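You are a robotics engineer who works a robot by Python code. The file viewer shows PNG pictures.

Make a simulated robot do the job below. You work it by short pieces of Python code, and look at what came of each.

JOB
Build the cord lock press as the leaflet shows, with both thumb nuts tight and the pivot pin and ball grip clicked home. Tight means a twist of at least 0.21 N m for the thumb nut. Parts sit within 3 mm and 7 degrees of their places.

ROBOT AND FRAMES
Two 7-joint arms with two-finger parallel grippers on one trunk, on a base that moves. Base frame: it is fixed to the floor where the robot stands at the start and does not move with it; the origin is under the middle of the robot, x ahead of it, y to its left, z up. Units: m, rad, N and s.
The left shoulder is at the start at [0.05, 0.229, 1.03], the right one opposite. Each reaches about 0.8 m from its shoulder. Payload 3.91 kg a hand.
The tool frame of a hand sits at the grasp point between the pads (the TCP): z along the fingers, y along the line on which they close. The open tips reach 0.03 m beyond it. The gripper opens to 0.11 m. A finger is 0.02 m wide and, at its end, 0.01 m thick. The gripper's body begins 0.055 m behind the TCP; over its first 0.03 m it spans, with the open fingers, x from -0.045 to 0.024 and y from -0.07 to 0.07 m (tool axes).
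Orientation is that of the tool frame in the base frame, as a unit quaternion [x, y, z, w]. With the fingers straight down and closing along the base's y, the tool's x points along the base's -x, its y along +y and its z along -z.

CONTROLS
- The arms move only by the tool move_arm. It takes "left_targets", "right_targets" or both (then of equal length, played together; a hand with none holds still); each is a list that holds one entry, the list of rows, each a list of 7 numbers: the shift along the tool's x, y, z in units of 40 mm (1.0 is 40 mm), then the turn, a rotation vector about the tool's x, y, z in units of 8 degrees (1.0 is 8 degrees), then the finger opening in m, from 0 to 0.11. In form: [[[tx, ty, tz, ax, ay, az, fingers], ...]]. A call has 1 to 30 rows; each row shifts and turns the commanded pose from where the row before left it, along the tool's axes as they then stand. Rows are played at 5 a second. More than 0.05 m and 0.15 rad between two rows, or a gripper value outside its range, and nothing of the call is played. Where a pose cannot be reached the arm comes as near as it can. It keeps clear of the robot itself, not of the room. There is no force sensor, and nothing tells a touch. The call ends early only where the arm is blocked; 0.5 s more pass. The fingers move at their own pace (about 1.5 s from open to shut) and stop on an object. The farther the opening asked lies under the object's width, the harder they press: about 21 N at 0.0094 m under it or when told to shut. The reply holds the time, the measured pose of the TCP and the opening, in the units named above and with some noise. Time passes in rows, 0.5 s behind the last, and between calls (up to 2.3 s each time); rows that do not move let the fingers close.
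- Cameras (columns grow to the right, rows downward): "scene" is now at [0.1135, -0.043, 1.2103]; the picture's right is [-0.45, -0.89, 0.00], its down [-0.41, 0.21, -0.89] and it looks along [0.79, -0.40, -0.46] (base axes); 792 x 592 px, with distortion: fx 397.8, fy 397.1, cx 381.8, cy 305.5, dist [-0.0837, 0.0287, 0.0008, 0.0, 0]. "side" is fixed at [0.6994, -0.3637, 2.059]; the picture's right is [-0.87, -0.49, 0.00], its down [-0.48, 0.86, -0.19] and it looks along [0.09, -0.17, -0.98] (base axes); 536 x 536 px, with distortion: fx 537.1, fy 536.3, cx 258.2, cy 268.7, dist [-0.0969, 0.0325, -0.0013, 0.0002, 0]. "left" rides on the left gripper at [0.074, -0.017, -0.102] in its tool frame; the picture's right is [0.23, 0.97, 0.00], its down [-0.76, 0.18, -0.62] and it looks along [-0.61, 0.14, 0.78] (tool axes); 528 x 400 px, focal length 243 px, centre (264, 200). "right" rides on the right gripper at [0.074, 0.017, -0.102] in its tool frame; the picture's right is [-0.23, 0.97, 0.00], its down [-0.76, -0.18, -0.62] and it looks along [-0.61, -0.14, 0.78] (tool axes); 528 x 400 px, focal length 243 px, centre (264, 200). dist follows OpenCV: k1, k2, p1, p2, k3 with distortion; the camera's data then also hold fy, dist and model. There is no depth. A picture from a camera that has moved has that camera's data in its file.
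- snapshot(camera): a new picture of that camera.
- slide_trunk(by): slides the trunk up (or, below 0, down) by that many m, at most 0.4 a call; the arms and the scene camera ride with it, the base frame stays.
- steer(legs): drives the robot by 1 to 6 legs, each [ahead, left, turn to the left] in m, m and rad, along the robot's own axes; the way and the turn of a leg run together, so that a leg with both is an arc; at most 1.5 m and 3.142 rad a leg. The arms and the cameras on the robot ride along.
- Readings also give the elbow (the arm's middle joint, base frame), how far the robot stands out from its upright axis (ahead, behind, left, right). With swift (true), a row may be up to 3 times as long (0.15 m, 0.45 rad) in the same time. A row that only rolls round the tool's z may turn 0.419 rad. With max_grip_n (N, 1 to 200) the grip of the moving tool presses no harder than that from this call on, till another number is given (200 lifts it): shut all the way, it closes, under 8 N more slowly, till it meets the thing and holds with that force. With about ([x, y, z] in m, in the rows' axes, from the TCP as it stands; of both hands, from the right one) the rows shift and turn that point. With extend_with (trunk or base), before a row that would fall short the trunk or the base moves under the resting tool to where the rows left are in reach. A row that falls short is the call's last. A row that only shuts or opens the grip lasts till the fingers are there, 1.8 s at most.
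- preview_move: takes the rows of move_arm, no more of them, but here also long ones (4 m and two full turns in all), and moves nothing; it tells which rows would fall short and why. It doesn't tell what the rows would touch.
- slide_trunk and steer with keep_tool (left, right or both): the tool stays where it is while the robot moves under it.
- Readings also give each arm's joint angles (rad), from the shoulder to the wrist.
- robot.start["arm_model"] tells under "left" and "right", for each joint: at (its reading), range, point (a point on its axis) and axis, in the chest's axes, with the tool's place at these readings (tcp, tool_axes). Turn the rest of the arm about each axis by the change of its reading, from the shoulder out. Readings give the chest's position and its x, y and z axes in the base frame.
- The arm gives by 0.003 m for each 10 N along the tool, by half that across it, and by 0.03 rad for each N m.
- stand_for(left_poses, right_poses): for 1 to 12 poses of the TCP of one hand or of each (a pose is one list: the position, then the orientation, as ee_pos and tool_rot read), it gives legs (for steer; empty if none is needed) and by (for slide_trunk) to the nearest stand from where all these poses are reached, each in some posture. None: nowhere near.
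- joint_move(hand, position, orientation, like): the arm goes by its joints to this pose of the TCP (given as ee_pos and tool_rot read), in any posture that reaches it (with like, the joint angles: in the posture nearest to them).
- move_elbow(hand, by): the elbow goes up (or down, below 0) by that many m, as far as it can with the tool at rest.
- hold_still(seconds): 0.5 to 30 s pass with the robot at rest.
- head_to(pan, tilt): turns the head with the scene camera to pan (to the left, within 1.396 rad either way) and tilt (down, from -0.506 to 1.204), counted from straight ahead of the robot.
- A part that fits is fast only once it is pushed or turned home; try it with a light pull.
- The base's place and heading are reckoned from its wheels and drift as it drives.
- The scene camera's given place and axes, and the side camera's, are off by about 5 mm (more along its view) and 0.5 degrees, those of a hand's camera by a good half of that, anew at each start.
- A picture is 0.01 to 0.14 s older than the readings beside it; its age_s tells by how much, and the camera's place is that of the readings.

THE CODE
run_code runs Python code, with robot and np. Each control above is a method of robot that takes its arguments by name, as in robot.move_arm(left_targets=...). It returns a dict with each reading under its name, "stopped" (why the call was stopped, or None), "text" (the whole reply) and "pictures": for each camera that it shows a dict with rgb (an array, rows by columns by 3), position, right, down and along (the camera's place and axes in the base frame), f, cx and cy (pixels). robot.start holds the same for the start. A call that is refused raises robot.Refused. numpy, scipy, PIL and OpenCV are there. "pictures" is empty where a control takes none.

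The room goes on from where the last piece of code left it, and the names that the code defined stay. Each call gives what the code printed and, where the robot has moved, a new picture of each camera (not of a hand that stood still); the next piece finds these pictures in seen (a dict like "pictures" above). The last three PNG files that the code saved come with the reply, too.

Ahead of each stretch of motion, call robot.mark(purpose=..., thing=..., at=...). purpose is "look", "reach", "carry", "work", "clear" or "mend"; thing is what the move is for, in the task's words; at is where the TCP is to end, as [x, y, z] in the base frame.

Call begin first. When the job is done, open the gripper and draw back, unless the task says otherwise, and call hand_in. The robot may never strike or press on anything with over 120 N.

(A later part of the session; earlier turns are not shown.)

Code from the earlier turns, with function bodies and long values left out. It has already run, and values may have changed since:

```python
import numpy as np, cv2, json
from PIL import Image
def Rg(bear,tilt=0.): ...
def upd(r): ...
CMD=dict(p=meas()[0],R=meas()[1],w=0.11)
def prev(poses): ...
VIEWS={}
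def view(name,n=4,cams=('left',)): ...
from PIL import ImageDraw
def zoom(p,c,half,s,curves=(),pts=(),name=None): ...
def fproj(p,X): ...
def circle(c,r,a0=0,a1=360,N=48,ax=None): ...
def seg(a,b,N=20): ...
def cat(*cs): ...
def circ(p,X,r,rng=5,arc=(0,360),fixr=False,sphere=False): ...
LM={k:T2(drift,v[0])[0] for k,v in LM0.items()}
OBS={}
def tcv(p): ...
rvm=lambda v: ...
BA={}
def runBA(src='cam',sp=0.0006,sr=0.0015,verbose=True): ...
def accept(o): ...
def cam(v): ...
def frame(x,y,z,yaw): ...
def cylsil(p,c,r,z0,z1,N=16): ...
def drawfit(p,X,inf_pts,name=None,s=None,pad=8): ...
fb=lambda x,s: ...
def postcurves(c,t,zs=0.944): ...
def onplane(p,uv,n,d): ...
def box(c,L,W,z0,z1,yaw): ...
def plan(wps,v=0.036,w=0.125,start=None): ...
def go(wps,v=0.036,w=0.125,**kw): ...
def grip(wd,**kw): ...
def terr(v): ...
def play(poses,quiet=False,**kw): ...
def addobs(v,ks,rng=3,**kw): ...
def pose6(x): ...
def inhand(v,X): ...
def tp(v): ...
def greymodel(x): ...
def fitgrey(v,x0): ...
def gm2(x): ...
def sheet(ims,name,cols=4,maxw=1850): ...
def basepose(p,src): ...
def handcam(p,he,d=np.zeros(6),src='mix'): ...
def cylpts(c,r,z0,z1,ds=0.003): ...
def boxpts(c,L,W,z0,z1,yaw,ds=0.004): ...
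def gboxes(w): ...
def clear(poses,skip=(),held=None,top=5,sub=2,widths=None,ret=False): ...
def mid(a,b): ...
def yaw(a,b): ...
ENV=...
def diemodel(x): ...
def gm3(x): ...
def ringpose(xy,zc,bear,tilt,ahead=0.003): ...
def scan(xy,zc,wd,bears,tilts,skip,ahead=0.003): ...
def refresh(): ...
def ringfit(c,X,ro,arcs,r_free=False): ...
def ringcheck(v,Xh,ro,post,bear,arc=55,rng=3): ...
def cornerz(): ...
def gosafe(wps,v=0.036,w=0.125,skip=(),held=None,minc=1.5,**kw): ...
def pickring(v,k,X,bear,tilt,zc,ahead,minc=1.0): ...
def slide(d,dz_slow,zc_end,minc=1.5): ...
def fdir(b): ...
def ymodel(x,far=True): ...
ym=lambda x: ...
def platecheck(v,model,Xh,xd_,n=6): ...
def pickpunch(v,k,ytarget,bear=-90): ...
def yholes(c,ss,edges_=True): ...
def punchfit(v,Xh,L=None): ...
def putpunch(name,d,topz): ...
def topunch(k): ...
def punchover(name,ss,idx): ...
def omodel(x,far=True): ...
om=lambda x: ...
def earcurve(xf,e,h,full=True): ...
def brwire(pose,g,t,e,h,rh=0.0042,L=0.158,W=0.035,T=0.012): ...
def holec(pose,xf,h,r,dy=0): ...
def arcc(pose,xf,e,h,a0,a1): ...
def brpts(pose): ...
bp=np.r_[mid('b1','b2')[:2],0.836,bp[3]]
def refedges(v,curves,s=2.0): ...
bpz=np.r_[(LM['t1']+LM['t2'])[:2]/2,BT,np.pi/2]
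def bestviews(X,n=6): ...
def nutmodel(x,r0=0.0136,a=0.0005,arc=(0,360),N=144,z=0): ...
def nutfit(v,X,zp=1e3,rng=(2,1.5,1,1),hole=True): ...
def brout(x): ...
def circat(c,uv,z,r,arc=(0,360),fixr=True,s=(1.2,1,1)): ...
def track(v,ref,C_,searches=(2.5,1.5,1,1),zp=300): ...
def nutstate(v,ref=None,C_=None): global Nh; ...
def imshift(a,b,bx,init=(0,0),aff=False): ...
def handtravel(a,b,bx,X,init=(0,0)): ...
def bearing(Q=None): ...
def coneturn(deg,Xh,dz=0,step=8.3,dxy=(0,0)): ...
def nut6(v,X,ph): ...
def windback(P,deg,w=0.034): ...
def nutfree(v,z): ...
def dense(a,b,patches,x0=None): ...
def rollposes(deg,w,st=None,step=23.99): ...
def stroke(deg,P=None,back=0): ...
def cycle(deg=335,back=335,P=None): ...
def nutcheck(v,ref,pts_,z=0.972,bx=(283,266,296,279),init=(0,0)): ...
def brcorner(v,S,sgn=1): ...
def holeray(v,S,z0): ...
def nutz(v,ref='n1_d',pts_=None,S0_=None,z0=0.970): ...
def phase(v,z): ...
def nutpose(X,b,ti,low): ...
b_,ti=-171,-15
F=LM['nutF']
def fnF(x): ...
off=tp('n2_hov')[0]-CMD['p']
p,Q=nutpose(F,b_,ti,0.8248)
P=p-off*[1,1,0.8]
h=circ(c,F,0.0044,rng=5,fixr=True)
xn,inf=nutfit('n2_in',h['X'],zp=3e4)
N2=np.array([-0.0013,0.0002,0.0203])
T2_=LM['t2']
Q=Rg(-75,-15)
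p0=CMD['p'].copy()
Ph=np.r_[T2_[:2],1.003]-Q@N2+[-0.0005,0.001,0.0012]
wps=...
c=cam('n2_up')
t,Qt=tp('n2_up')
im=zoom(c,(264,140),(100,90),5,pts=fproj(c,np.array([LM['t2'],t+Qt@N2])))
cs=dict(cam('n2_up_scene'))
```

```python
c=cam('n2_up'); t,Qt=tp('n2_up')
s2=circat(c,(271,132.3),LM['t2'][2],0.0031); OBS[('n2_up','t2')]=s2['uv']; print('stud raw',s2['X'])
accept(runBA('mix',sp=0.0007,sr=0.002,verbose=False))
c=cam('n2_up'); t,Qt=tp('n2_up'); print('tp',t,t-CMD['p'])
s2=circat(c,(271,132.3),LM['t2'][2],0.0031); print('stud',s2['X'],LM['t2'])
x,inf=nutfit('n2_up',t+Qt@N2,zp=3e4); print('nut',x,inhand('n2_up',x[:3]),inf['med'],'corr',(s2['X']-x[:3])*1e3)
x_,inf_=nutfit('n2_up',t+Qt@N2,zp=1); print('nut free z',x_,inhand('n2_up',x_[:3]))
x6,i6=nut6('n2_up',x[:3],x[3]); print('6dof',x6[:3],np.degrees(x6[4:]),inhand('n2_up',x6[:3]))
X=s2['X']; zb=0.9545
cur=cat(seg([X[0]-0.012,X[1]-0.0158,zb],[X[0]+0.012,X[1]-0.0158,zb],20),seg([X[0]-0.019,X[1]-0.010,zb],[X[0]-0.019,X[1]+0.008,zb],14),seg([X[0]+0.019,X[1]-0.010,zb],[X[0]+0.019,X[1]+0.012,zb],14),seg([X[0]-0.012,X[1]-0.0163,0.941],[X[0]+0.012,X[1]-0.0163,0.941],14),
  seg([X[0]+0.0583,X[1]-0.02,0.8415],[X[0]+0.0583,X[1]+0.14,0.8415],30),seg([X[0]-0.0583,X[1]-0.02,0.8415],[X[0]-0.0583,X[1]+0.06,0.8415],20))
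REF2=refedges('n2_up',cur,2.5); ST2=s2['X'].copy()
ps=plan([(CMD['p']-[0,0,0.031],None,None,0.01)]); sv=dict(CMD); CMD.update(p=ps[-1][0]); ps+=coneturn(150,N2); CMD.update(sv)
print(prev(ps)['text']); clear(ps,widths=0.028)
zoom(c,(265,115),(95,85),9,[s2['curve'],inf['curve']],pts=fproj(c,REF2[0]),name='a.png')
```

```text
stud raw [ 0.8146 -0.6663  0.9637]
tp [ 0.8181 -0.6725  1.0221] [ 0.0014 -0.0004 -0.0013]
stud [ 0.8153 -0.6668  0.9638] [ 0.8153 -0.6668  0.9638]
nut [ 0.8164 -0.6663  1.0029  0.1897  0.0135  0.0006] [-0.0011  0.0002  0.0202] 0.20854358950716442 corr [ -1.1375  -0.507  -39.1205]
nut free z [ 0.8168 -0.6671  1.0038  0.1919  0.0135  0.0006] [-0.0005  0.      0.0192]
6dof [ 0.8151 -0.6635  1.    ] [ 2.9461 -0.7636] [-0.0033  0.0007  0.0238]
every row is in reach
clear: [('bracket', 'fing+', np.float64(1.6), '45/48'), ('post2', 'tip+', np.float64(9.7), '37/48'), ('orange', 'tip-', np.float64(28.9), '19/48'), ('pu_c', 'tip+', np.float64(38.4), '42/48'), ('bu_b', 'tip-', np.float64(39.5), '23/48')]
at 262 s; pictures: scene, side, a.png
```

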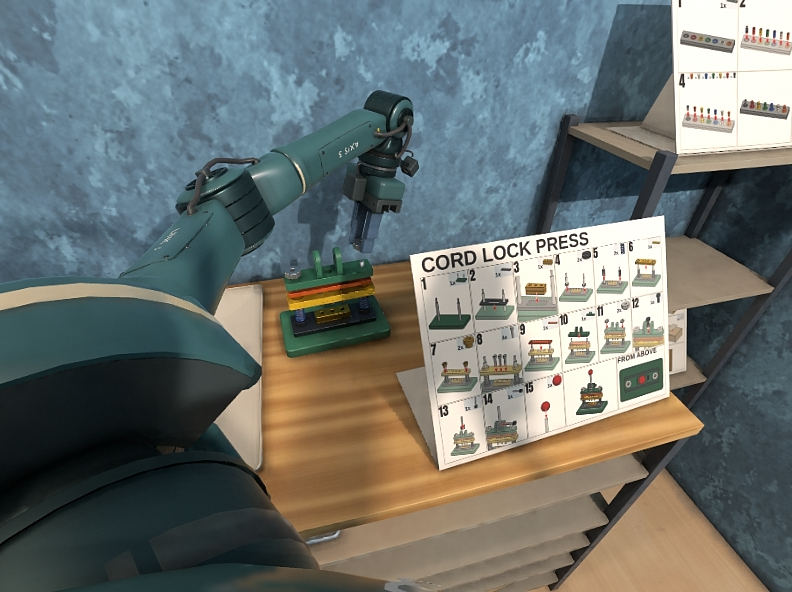

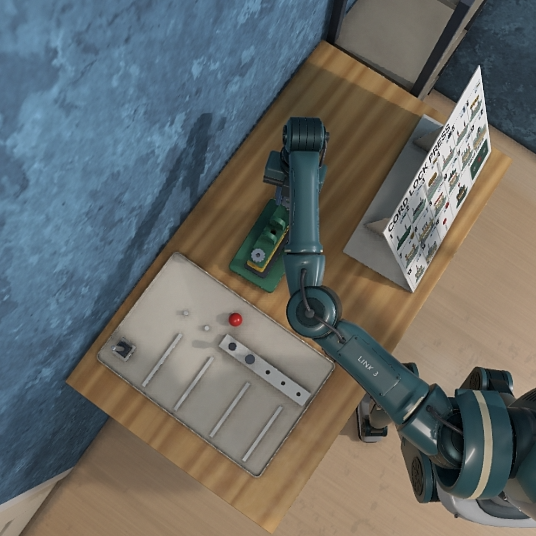

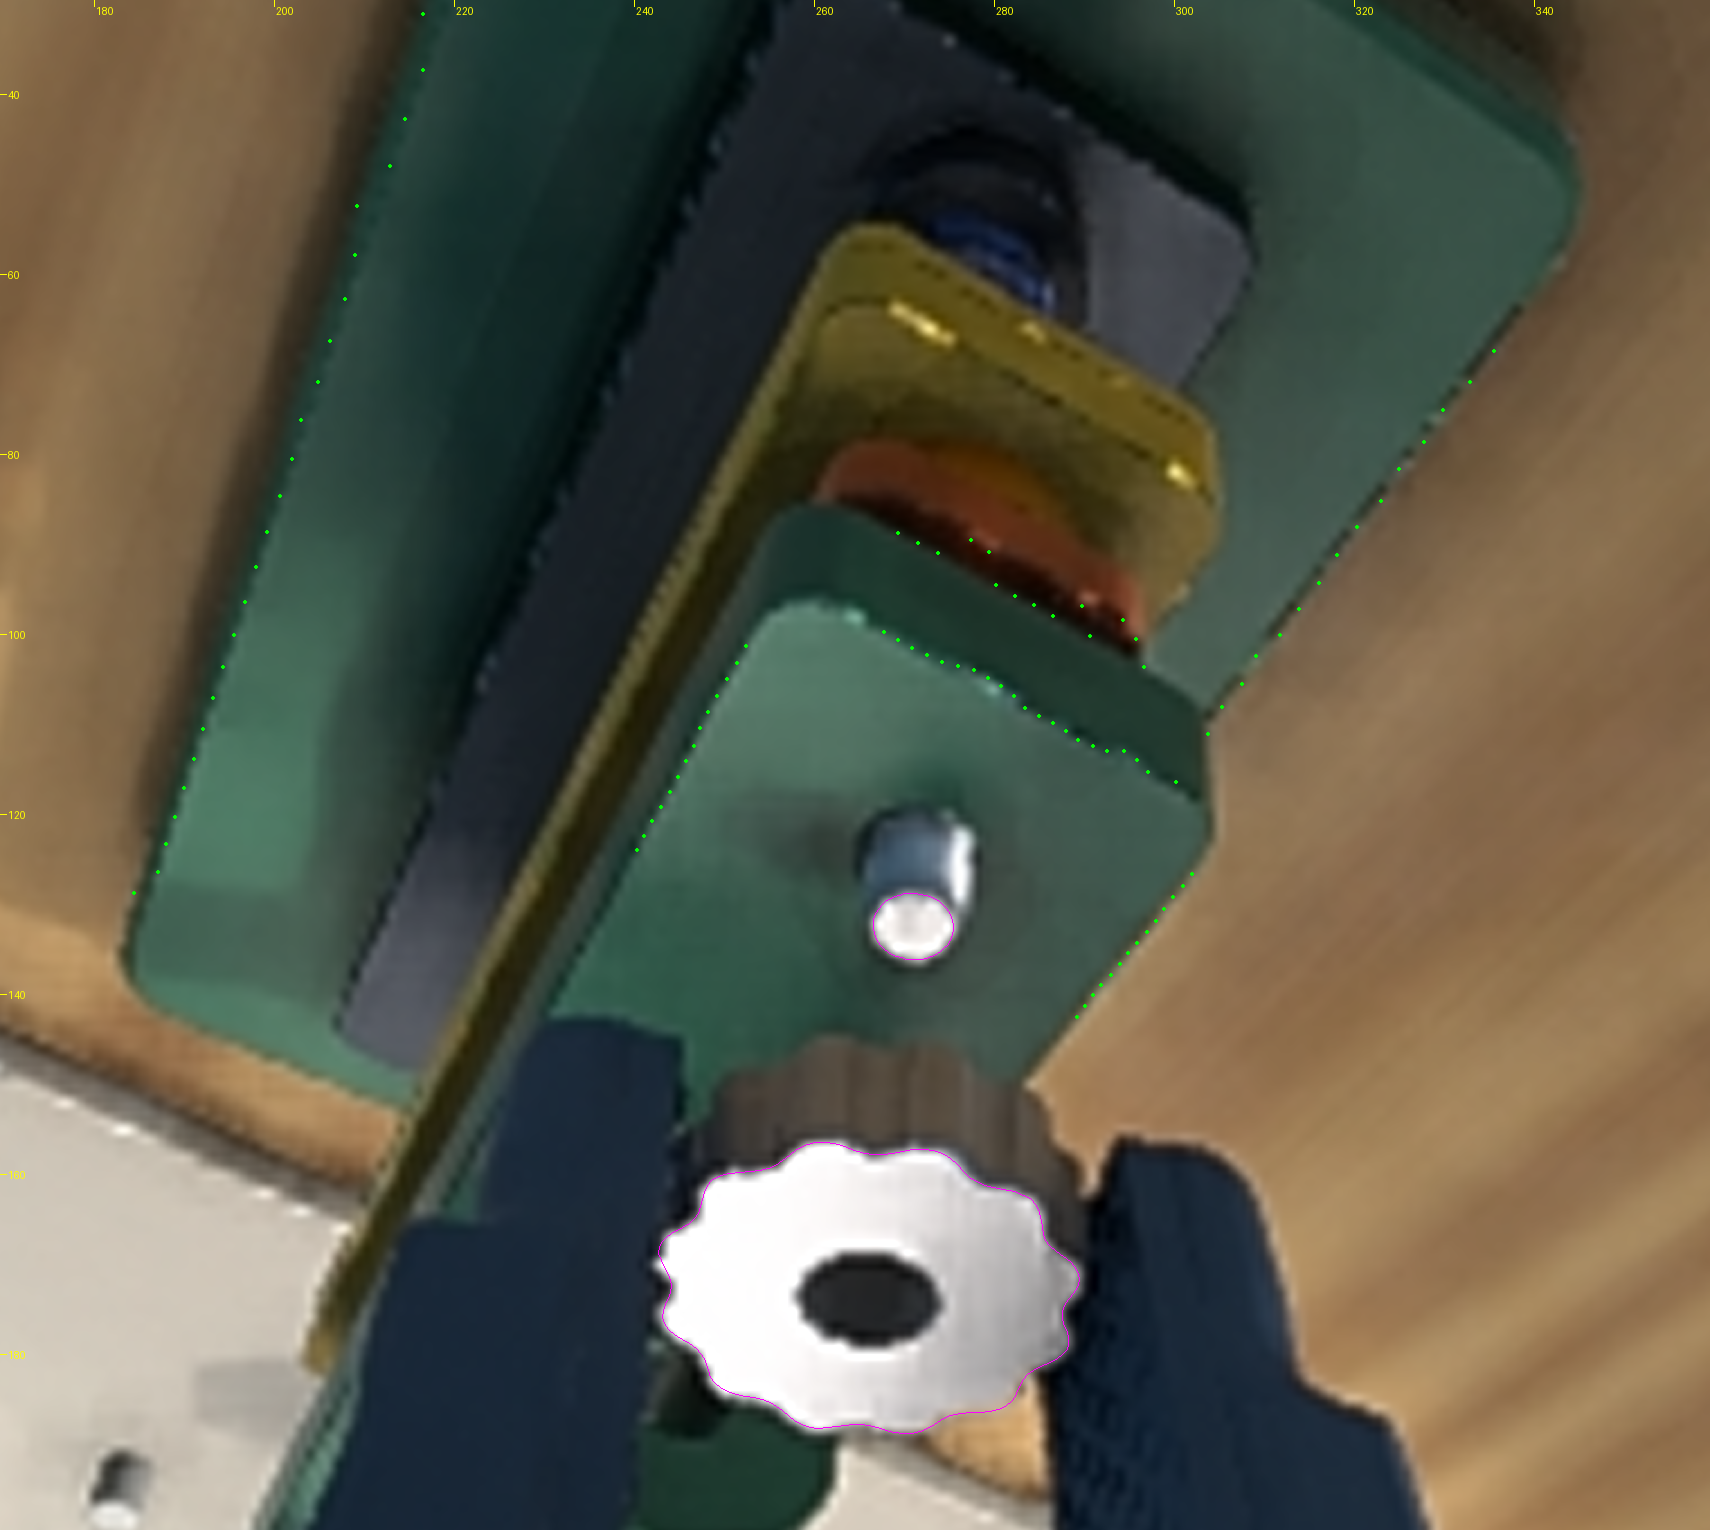

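```python
N2=np.array([-0.0011,0.0002,0.0202])
go([(CMD['p']+[-0.0010,-0.0004,-0.0205],None,None,0.008)])
view('n2_lo',6,cams=('left','scene'))
def n2state(v):
    c=cam(v); t,Qt=tp(v); x,inf,fn=track(v,REF2,ST2); xn,i2=nutfit(v,t+Qt@N2,zp=3e4)
    print(v,'tp-cmd',np.round((t-CMD['p'])*1e3,1),'track',np.round(x*1e3,1),round(inf['med'],2),'inhand',np.round(inhand(v,xn[:3])*1e3,1),'stud-nut',np.round((ST2+x[:3]-xn[:3])*1e3,1))
    cs=dict(cam(v+'_scene')); cs['gam']=0.7; c0=cam('n2_up_scene'); s0,_=imshift('n2_up_scene',v+'_scene',(285,262,350,310))
    sh=np.array([361.5,261.0])-fproj(c0,ST2)[0]+s0; dz=xn[2]-x[2]
    return [zoom(c,(265,125),(90,85),5,[i2['curve']],pts=fproj(c,fn(x)[0])),zoom(cs,(362,255),(20,20),21,[fproj(c0,circle(np.r_[ST2[:2],z],0.0138,0,367,40)[0])+sh for z in(dz,dz-0.011)])]
print(fproj(cam('n2_up_scene'),ST2))
sheet(n2state('n2_lo'),'a.png')
```

```text
t 263.0 tcp [ 0.8165 -0.6731  1.0004] err mm [ 0.8 -0.6 -2.6] rot mrad [ 4.5 -1.8 -4.6] w 0.028 q [1.386, 0.953, -1.196, 0.927, -1.868, 1.939, -0.281] elb [0.6623, -0.4705, 1.1557] chest [0.1335, -0.464, 1.1841]  
[[361.5852 261.6175]]
n2_lo tp-cmd [ 0.6 -0.4 -1.4] track [-1.   1.  -1.3  1.7  1.2 -2.4] 0.19 inhand [-1.1  0.2 20.2] stud-nut [ -0.3   0.9 -20. ]
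at 263 s; pictures: scene, left, side, a.png
```

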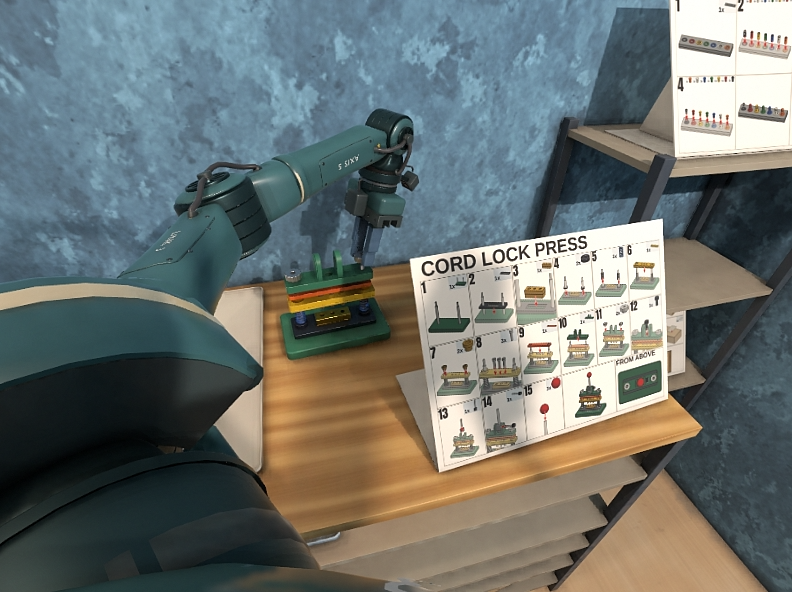

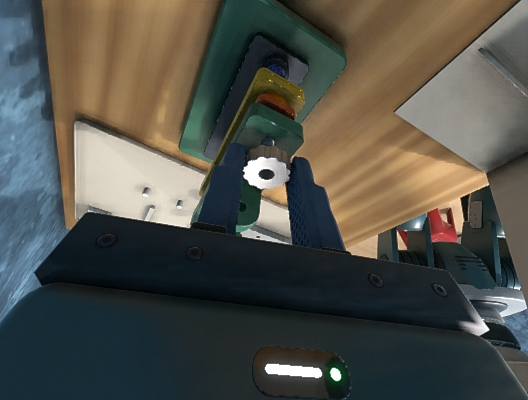

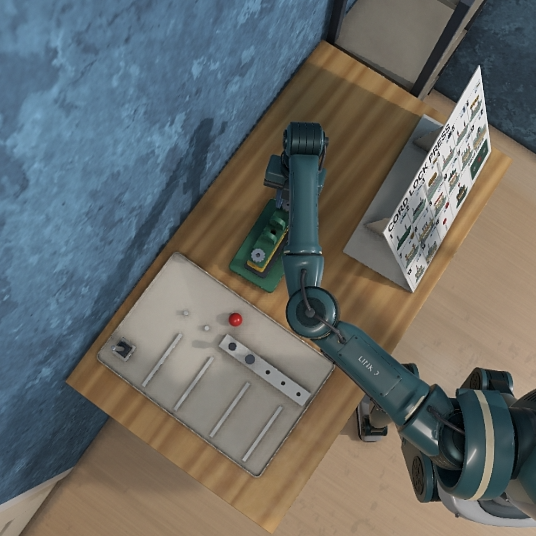

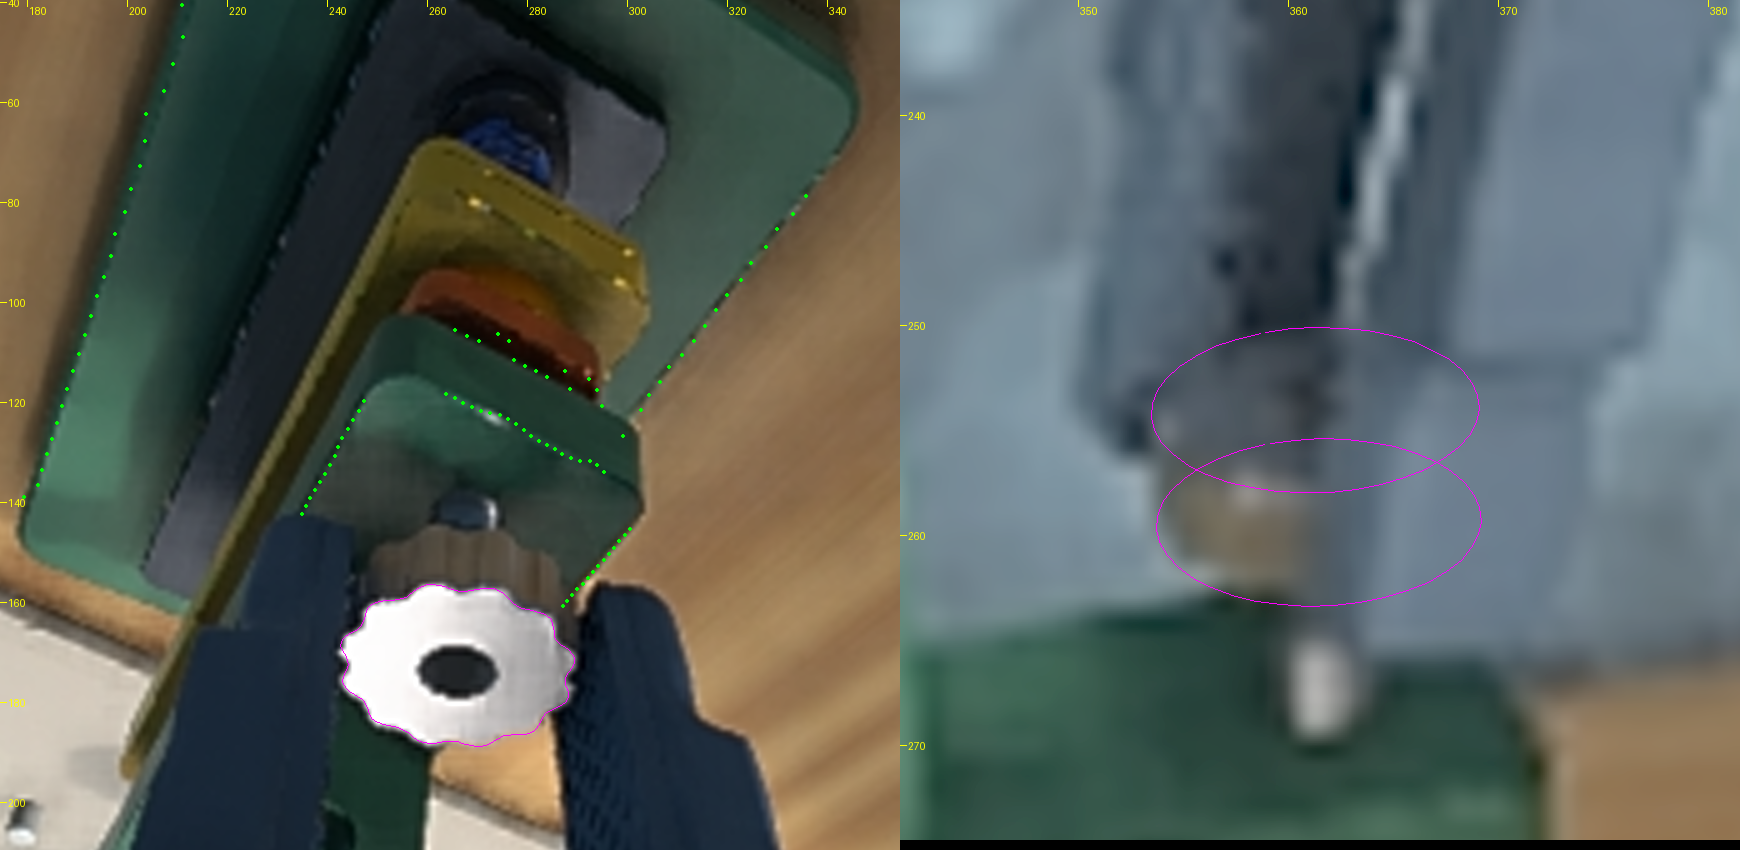

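```python
go([(CMD['p']+[-0.0003,0.0003,-0.002],None,None,0.003),(CMD['p']+[-0.0003,0.0003,-0.0095],None,None,0.003)])
view('n2_t',6,cams=('left','scene'))
ims=n2state('n2_t')
def handtravel(a,b,bx,X,init=(0,0),st=(285,285,345,350)):
    s,m=imshift(a+'_scene',b+'_scene',bx,init); s0,m0=imshift(a+'_scene',b+'_scene',st)
    c=cam(a+'_scene'); J=np.stack([(fproj(c,X+d*1e-3)-fproj(c,X))[0] for d in np.eye(3)],1)
    yz=np.linalg.solve(J[:,1:],s-s0*1.25); print(a,b,'shift',s,round(m,1),'static',s0,'dy,dz mm (dx=0)',yz); return yz
handtravel('n2_lo','n2_t',(346,190,404,228),np.array([0.815,-0.68,1.07]),(0,5))
sheet(ims,'a.png')
```

```text
t 264.3 tcp [ 0.8178 -0.6725  0.9944] err mm [ 2.4 -0.3  0.9] rot mrad [ 4.6 -4.4 -6.6] w 0.028 q [1.368, 0.955, -1.197, 0.929, -1.866, 1.92, -0.279] elb [0.6657, -0.4712, 1.1518] chest [0.1331, -0.4639, 1.1842]  
n2_t tp-cmd [ 1.1 -0.3  0.5] track [-0.2  0.8 -0.4  2.5 -2.1  0.4] 0.19 inhand [-1.   0.1 20.2] stud-nut [  0.1   0.5 -11.4]
n2_lo n2_t shift [-0.1403  4.8397] 1.8 static [0.0658 0.0287] dy,dz mm (dx=0) [ 0.5469 -8.4921]
at 264 s; pictures: scene, left, side, a.png
```

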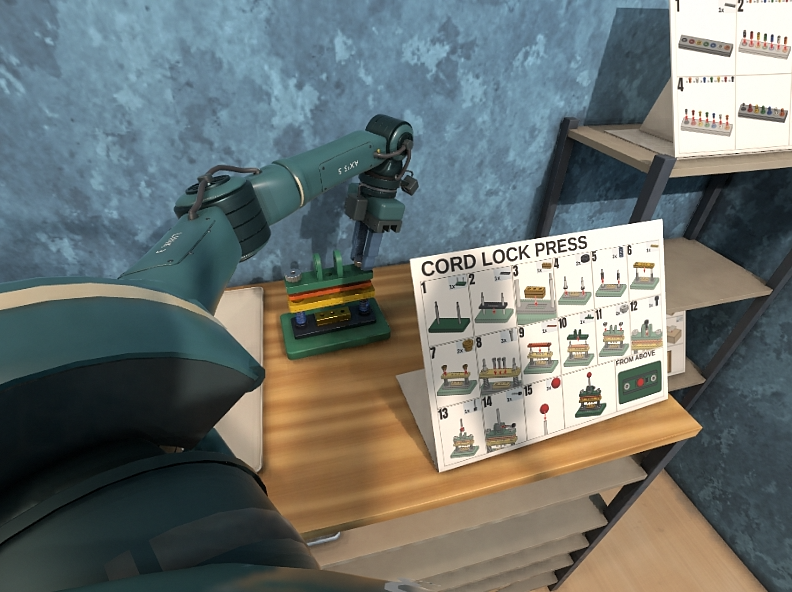

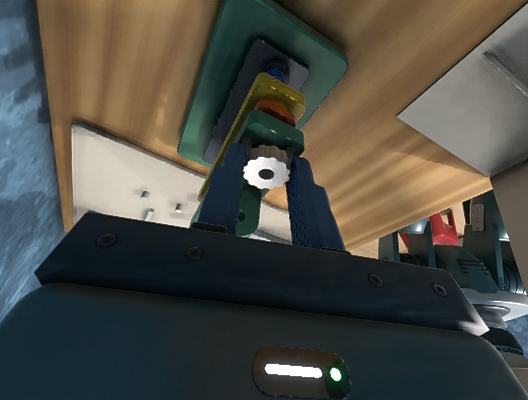

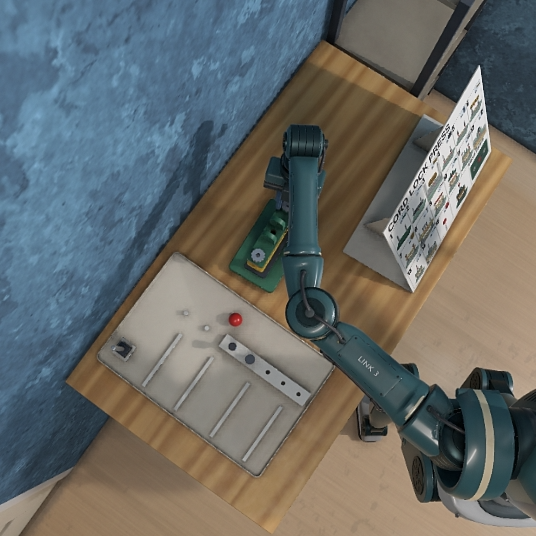

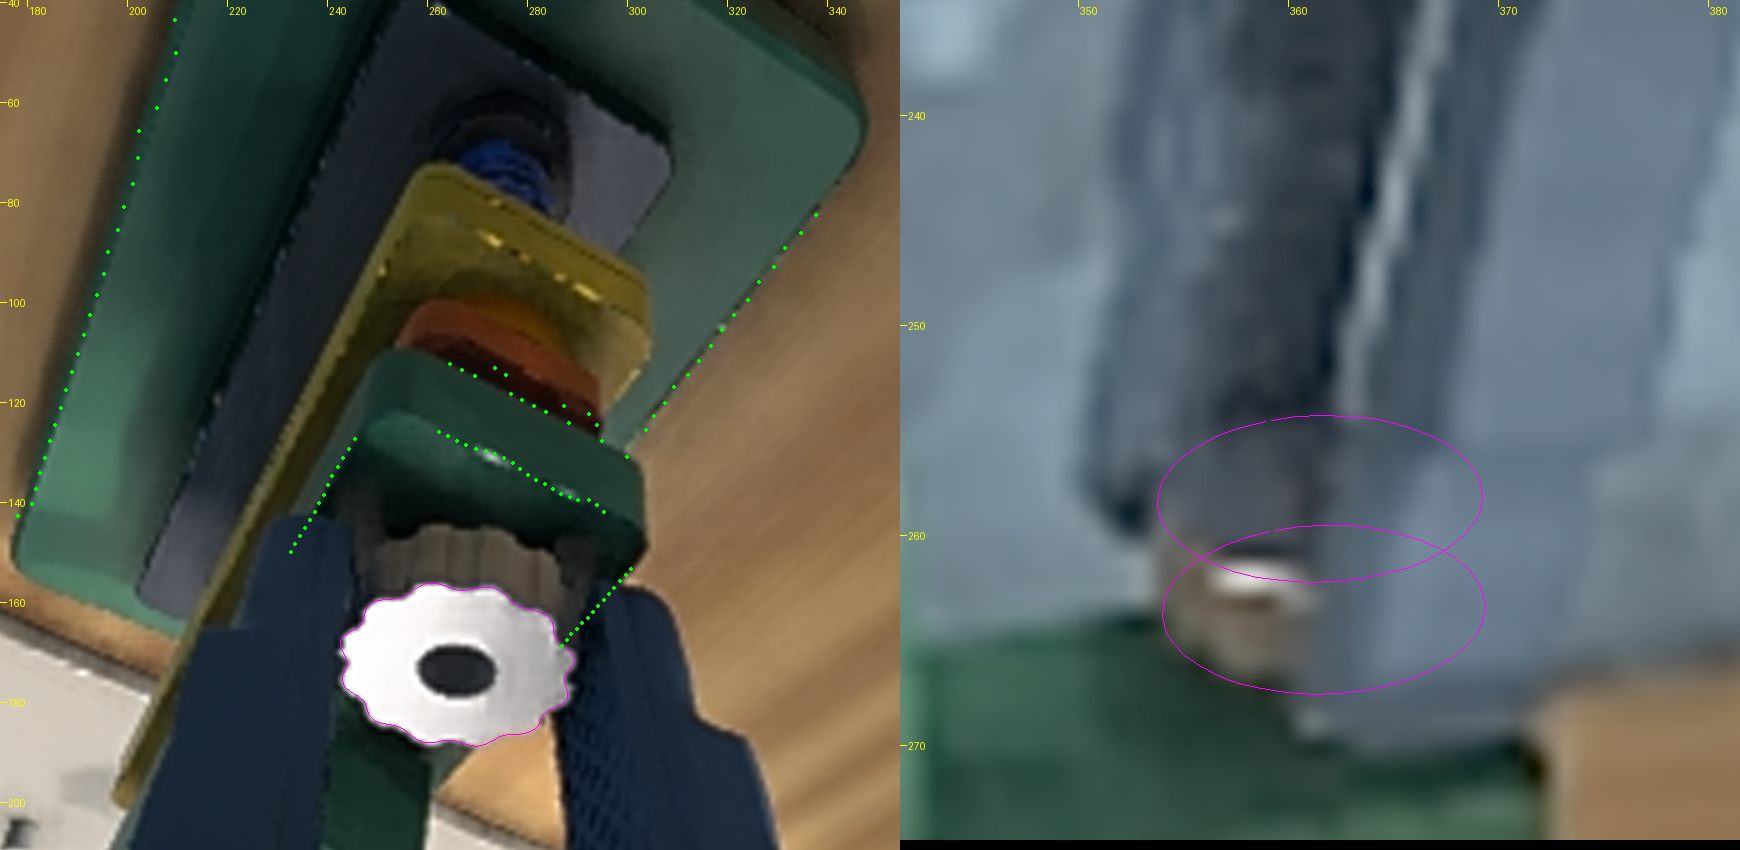

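```python
for d_ in(100,110,120,130): print(d_,end=' '); clear(coneturn(d_,N2,dz=-0.0008),widths=0.028,top=1)
ps=coneturn(115,N2,dz=-0.0008,step=7.0); t_=prev(ps)['text']; print(t_)
robot.mark(purpose='work',thing='thumb nut',at=ps[-1][0].tolist())
if 'every' in t_: play(ps)
view('n2_a',6,cams=('left','scene'))
c=cam('n2_a'); t,Qt=tp('n2_a'); xn,i2=nutfit('n2_a',t+Qt@N2,zp=3e4); print((t-CMD['p'])*1e3,xn,inhand('n2_a',xn[:3]))
print('nut in hand',imshift('n2_t','n2_a',(256,166,276,182)))
cs=dict(cam('n2_a_scene')); cs['gam']=0.7
sheet([zoom(c,(300,140),(150,110),4,[i2['curve']]),zoom(cs,(362,262),(20,20),15)],'a.png')
print(imshift('n2_t_scene','n2_a_scene',(280,305,392,355)),imshift('n2_t_scene','n2_a_scene',(205,284,266,310)))
```

```text
100 clear: [('bracket', 'fing+', np.float64(6.6), '25/26')]
110 clear: [('bracket', 'fing+', np.float64(5.6), '28/28')]
120 clear: [('bracket', 'fing+', np.float64(3.5), '30/30')]
130 clear: [('bracket', 'fing+', np.float64(2.2), '32/32')]
every row is in reach
t 268.1 tcp [ 0.8102 -0.6679  0.9928] err mm [ 2.8 -2.6  0.1] rot mrad [-1.5 -1.7  0.7] w 0.028 q [1.306, 1.278, -1.258, 1.506, -1.894, 1.515, -1.988] elb [0.6689, -0.374, 1.1632] chest [0.1332, -0.4638, 1.1841]  
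[ 2.1748 -1.6962 -0.1079] [ 0.8153 -0.6681  0.9734  0.2643  0.0135  0.0006] [-0.0006 -0.0001  0.0201]
nut in hand (array([-0.4564, -0.8651]), np.float64(37.16112040174153))
(array([-0.0431,  0.0142]), np.float64(2.0186929430799694)) (array([0.0008, 0.0445]), np.float64(2.3026820067186264))
at 268 s; pictures: scene, left, side, a.png
```

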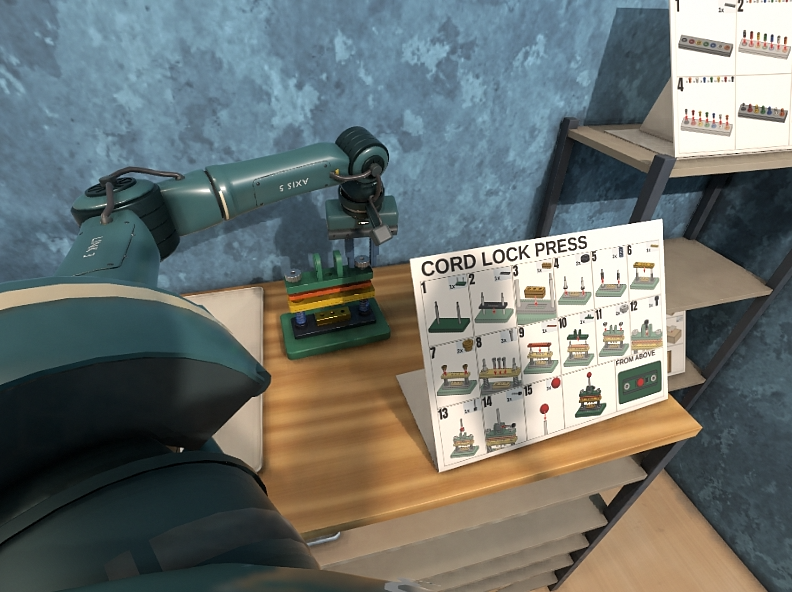

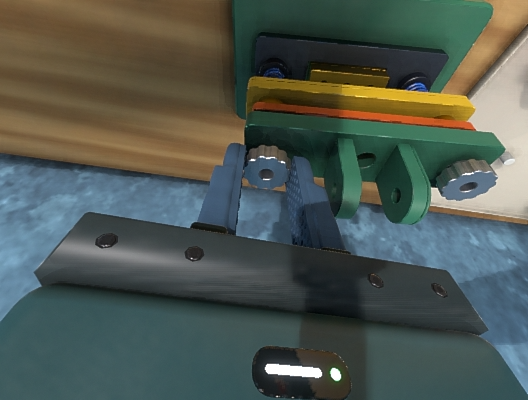

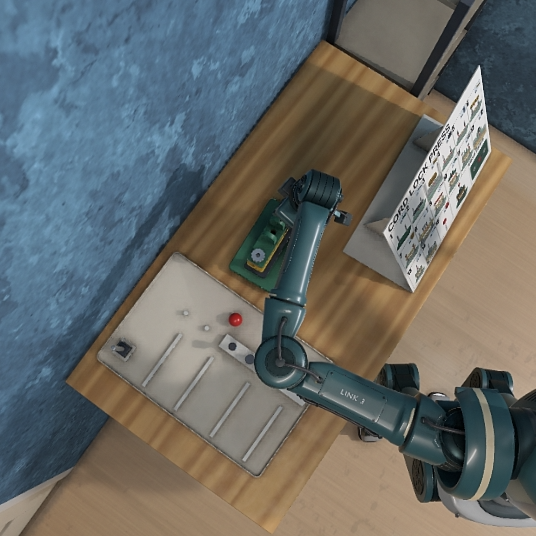

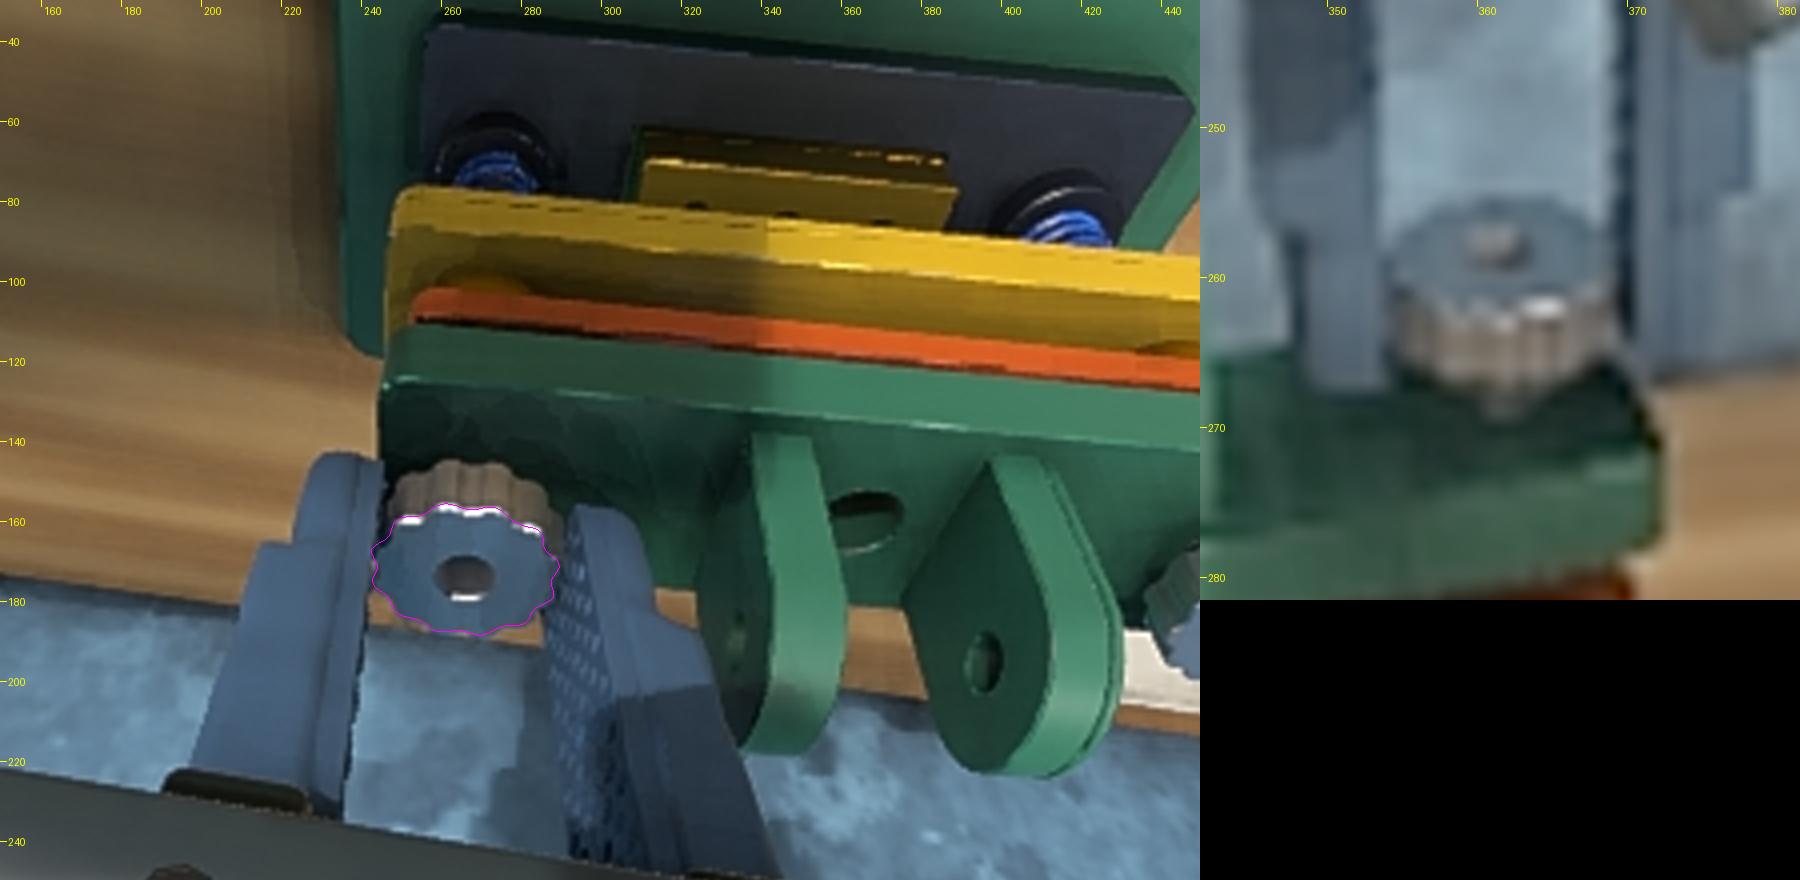

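```python
ims=[]
for v,cc,hw_ in(('n2_a',(380,180),55),('n1_a',(360,100),75),('k_in',(268,168),55),('k_up',(268,168),55),('n1_b',(175,200),45),('k_hov',(265,138),45)):
    c=dict(cam(v)); c['gam']=0.7; ims.append(zoom(c,cc,hw_,300/hw_))
sheet(ims,'a.png',cols=3)
# leaflet, steps 10, 13, 14 and the final pictures, from many scene pictures
ks=[k for k in VIEWS if k.endswith('_scene') and 'cam' in VIEWS[k] and k.startswith(('k_','n1_','n2_','o_','p'))]
ref=VIEWS['k_s_scene']['rgb']; S_=4; box_=(415,295,675,465); acc=0; n_=0
for k in ks:
    s,m=imshift('k_s_scene',k,(480,330,640,430))
    if m>6 or np.abs(s).max()>2.5: continue
    M=np.array([[1/S_,0,box_[0]+s[0]],[0,1/S_,box_[1]+s[1]]])
    acc=acc+cv2.warpAffine(VIEWS[k]['rgb'].astype(np.float32),M,((box_[2]-box_[0])*S_,(box_[3]-box_[1])*S_),flags=cv2.INTER_LANCZOS4|cv2.WARP_INVERSE_MAP); n_+=1
A=acc/n_; A=A+1.2*(A-cv2.GaussianBlur(A,(0,0),3)); print(n_)
Image.fromarray(np.clip(A,0,255).astype(np.uint8)).resize((1820,1190),Image.LANCZOS).save('b.png')
```

```text
34
at 268 s; pictures: a.png, b.png
```

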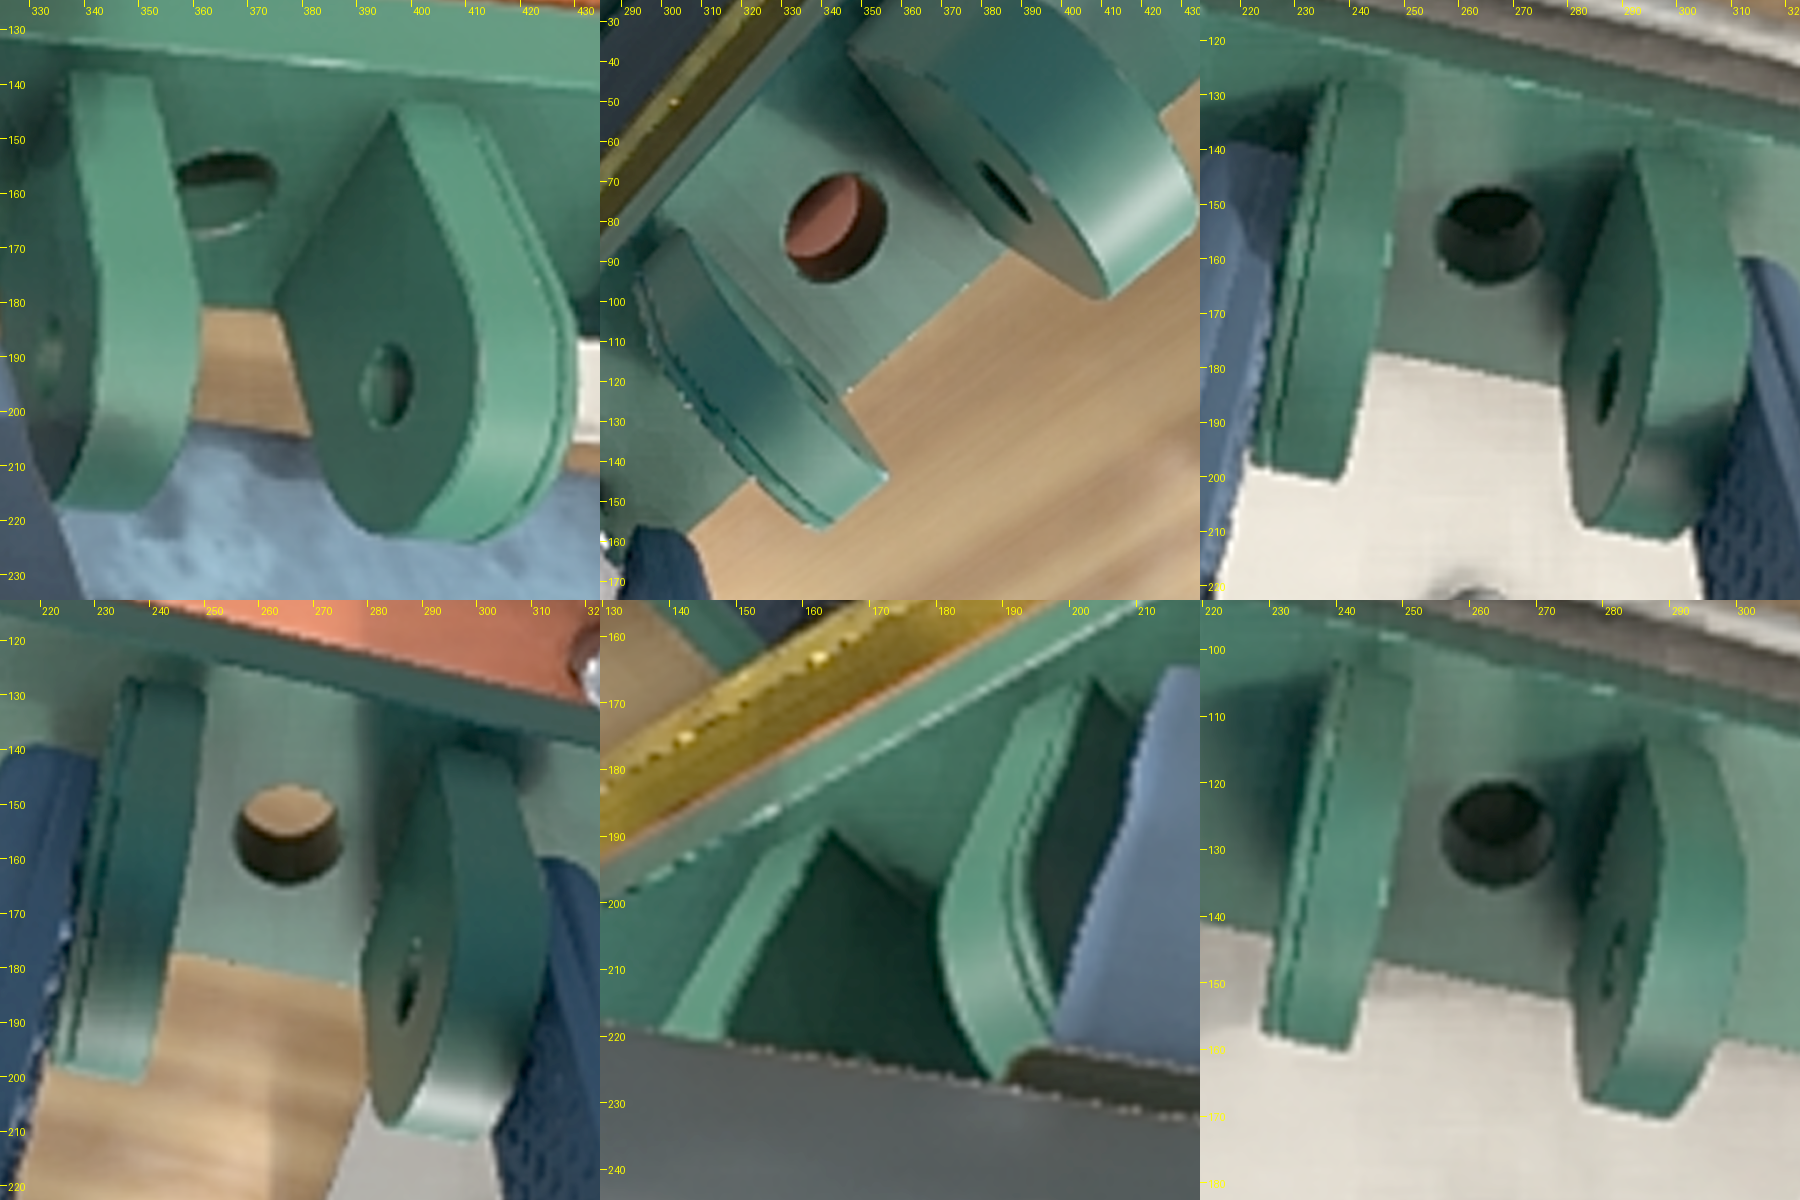

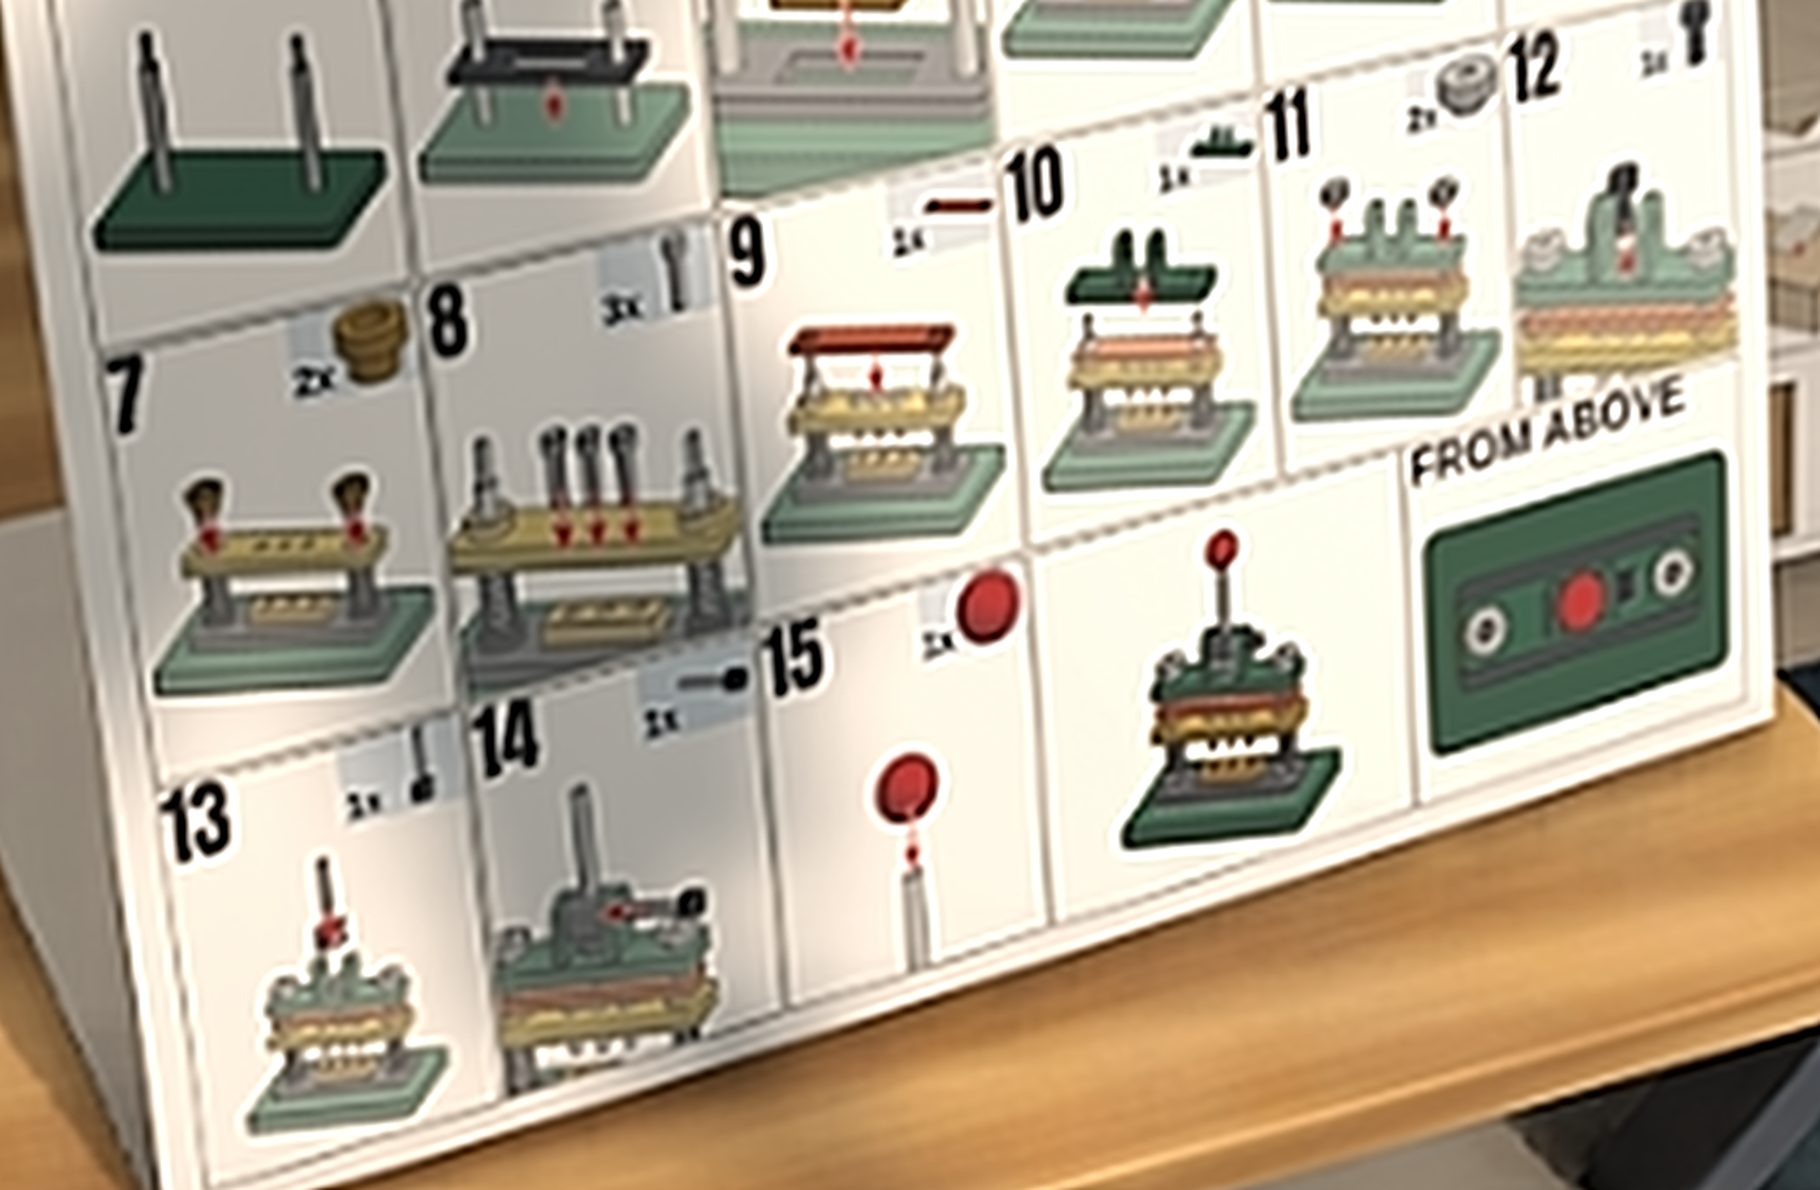

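```python
ims=[]; names=list(VIEWS); i_k=names.index('k_up')
for i,v in enumerate(names):
    if 'cam' not in VIEWS[v] and v not in BA['cams']: continue
    c=cam(v)
    if c['rgb'].shape[1]!=528: continue
    for sg in(1,-1):
        if i<i_k: nrm=rvm([0,0,bp[3]])@[sg,0,0]; X=bp[:3]+nrm*0.0225+[0,0,0.029]
        elif i>names.index('k_s'): nrm=np.array([0,sg,0.]); X=bpz[:3]+nrm*0.0225+[0,0,0.029]
        else: continue
        d=c['position']-X; D=np.linalg.norm(d); cs_=d@nrm/D
        if cs_<0.1 or -d@c['along']<0.04: continue
        uv=fproj(c,X)[0]
        if not(8<uv[0]<520 and 8<uv[1]<212+0.14*(uv[0]-90) or (uv[0]>470 and uv[0]<520 and uv[1]<390)): continue
        if sg==1: ims.append((cs_*243/D,v,uv,243/D))
        else: print('other side',v,round(cs_,2),round(243/D),end='; ')
ims.sort(key=lambda t:-t[0]); print(); print([(round(a),b) for a,b,_,_ in ims])
out=[]
for _,v,uv,s_ in ims[:12]:
    c=dict(cam(v)); c['gam']=0.6; hw_=int(0.025*s_); im=zoom(c,uv,hw_,225/hw_,pts=[uv]); ImageDraw.Draw(im).text((20,430),v); out.append(im)
sheet(out,'a.png',cols=4)
```

```text
other side w1 0.13 620; other side g_hov 0.11 710; other side r2_hov 0.18 1292; other side r2_stud 0.17 889; other side b2_stud 0.16 885; other side p1_over 0.12 776; other side n2_up 0.73 1310; other side n2_lo 0.78 1405; other side n2_t 0.8 1442; other side n2_a 0.29 1690; 
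[(1064, 'n1_c'), (1031, 'n1_t2'), (1022, 'n1_t'), (972, 'n1_lo'), (870, 'n1_f'), (861, 'n1_d'), (861, 'n1_e'), (851, 'n1_g'), (831, 'n1_b'), (821, 'n1_j'), (821, 'n1_h'), (820, 'n1_p'), (818, 'n1_k'), (712, 'n1_up'), (213, 'n1_h0')]
at 268 s; pictures: a.png
```

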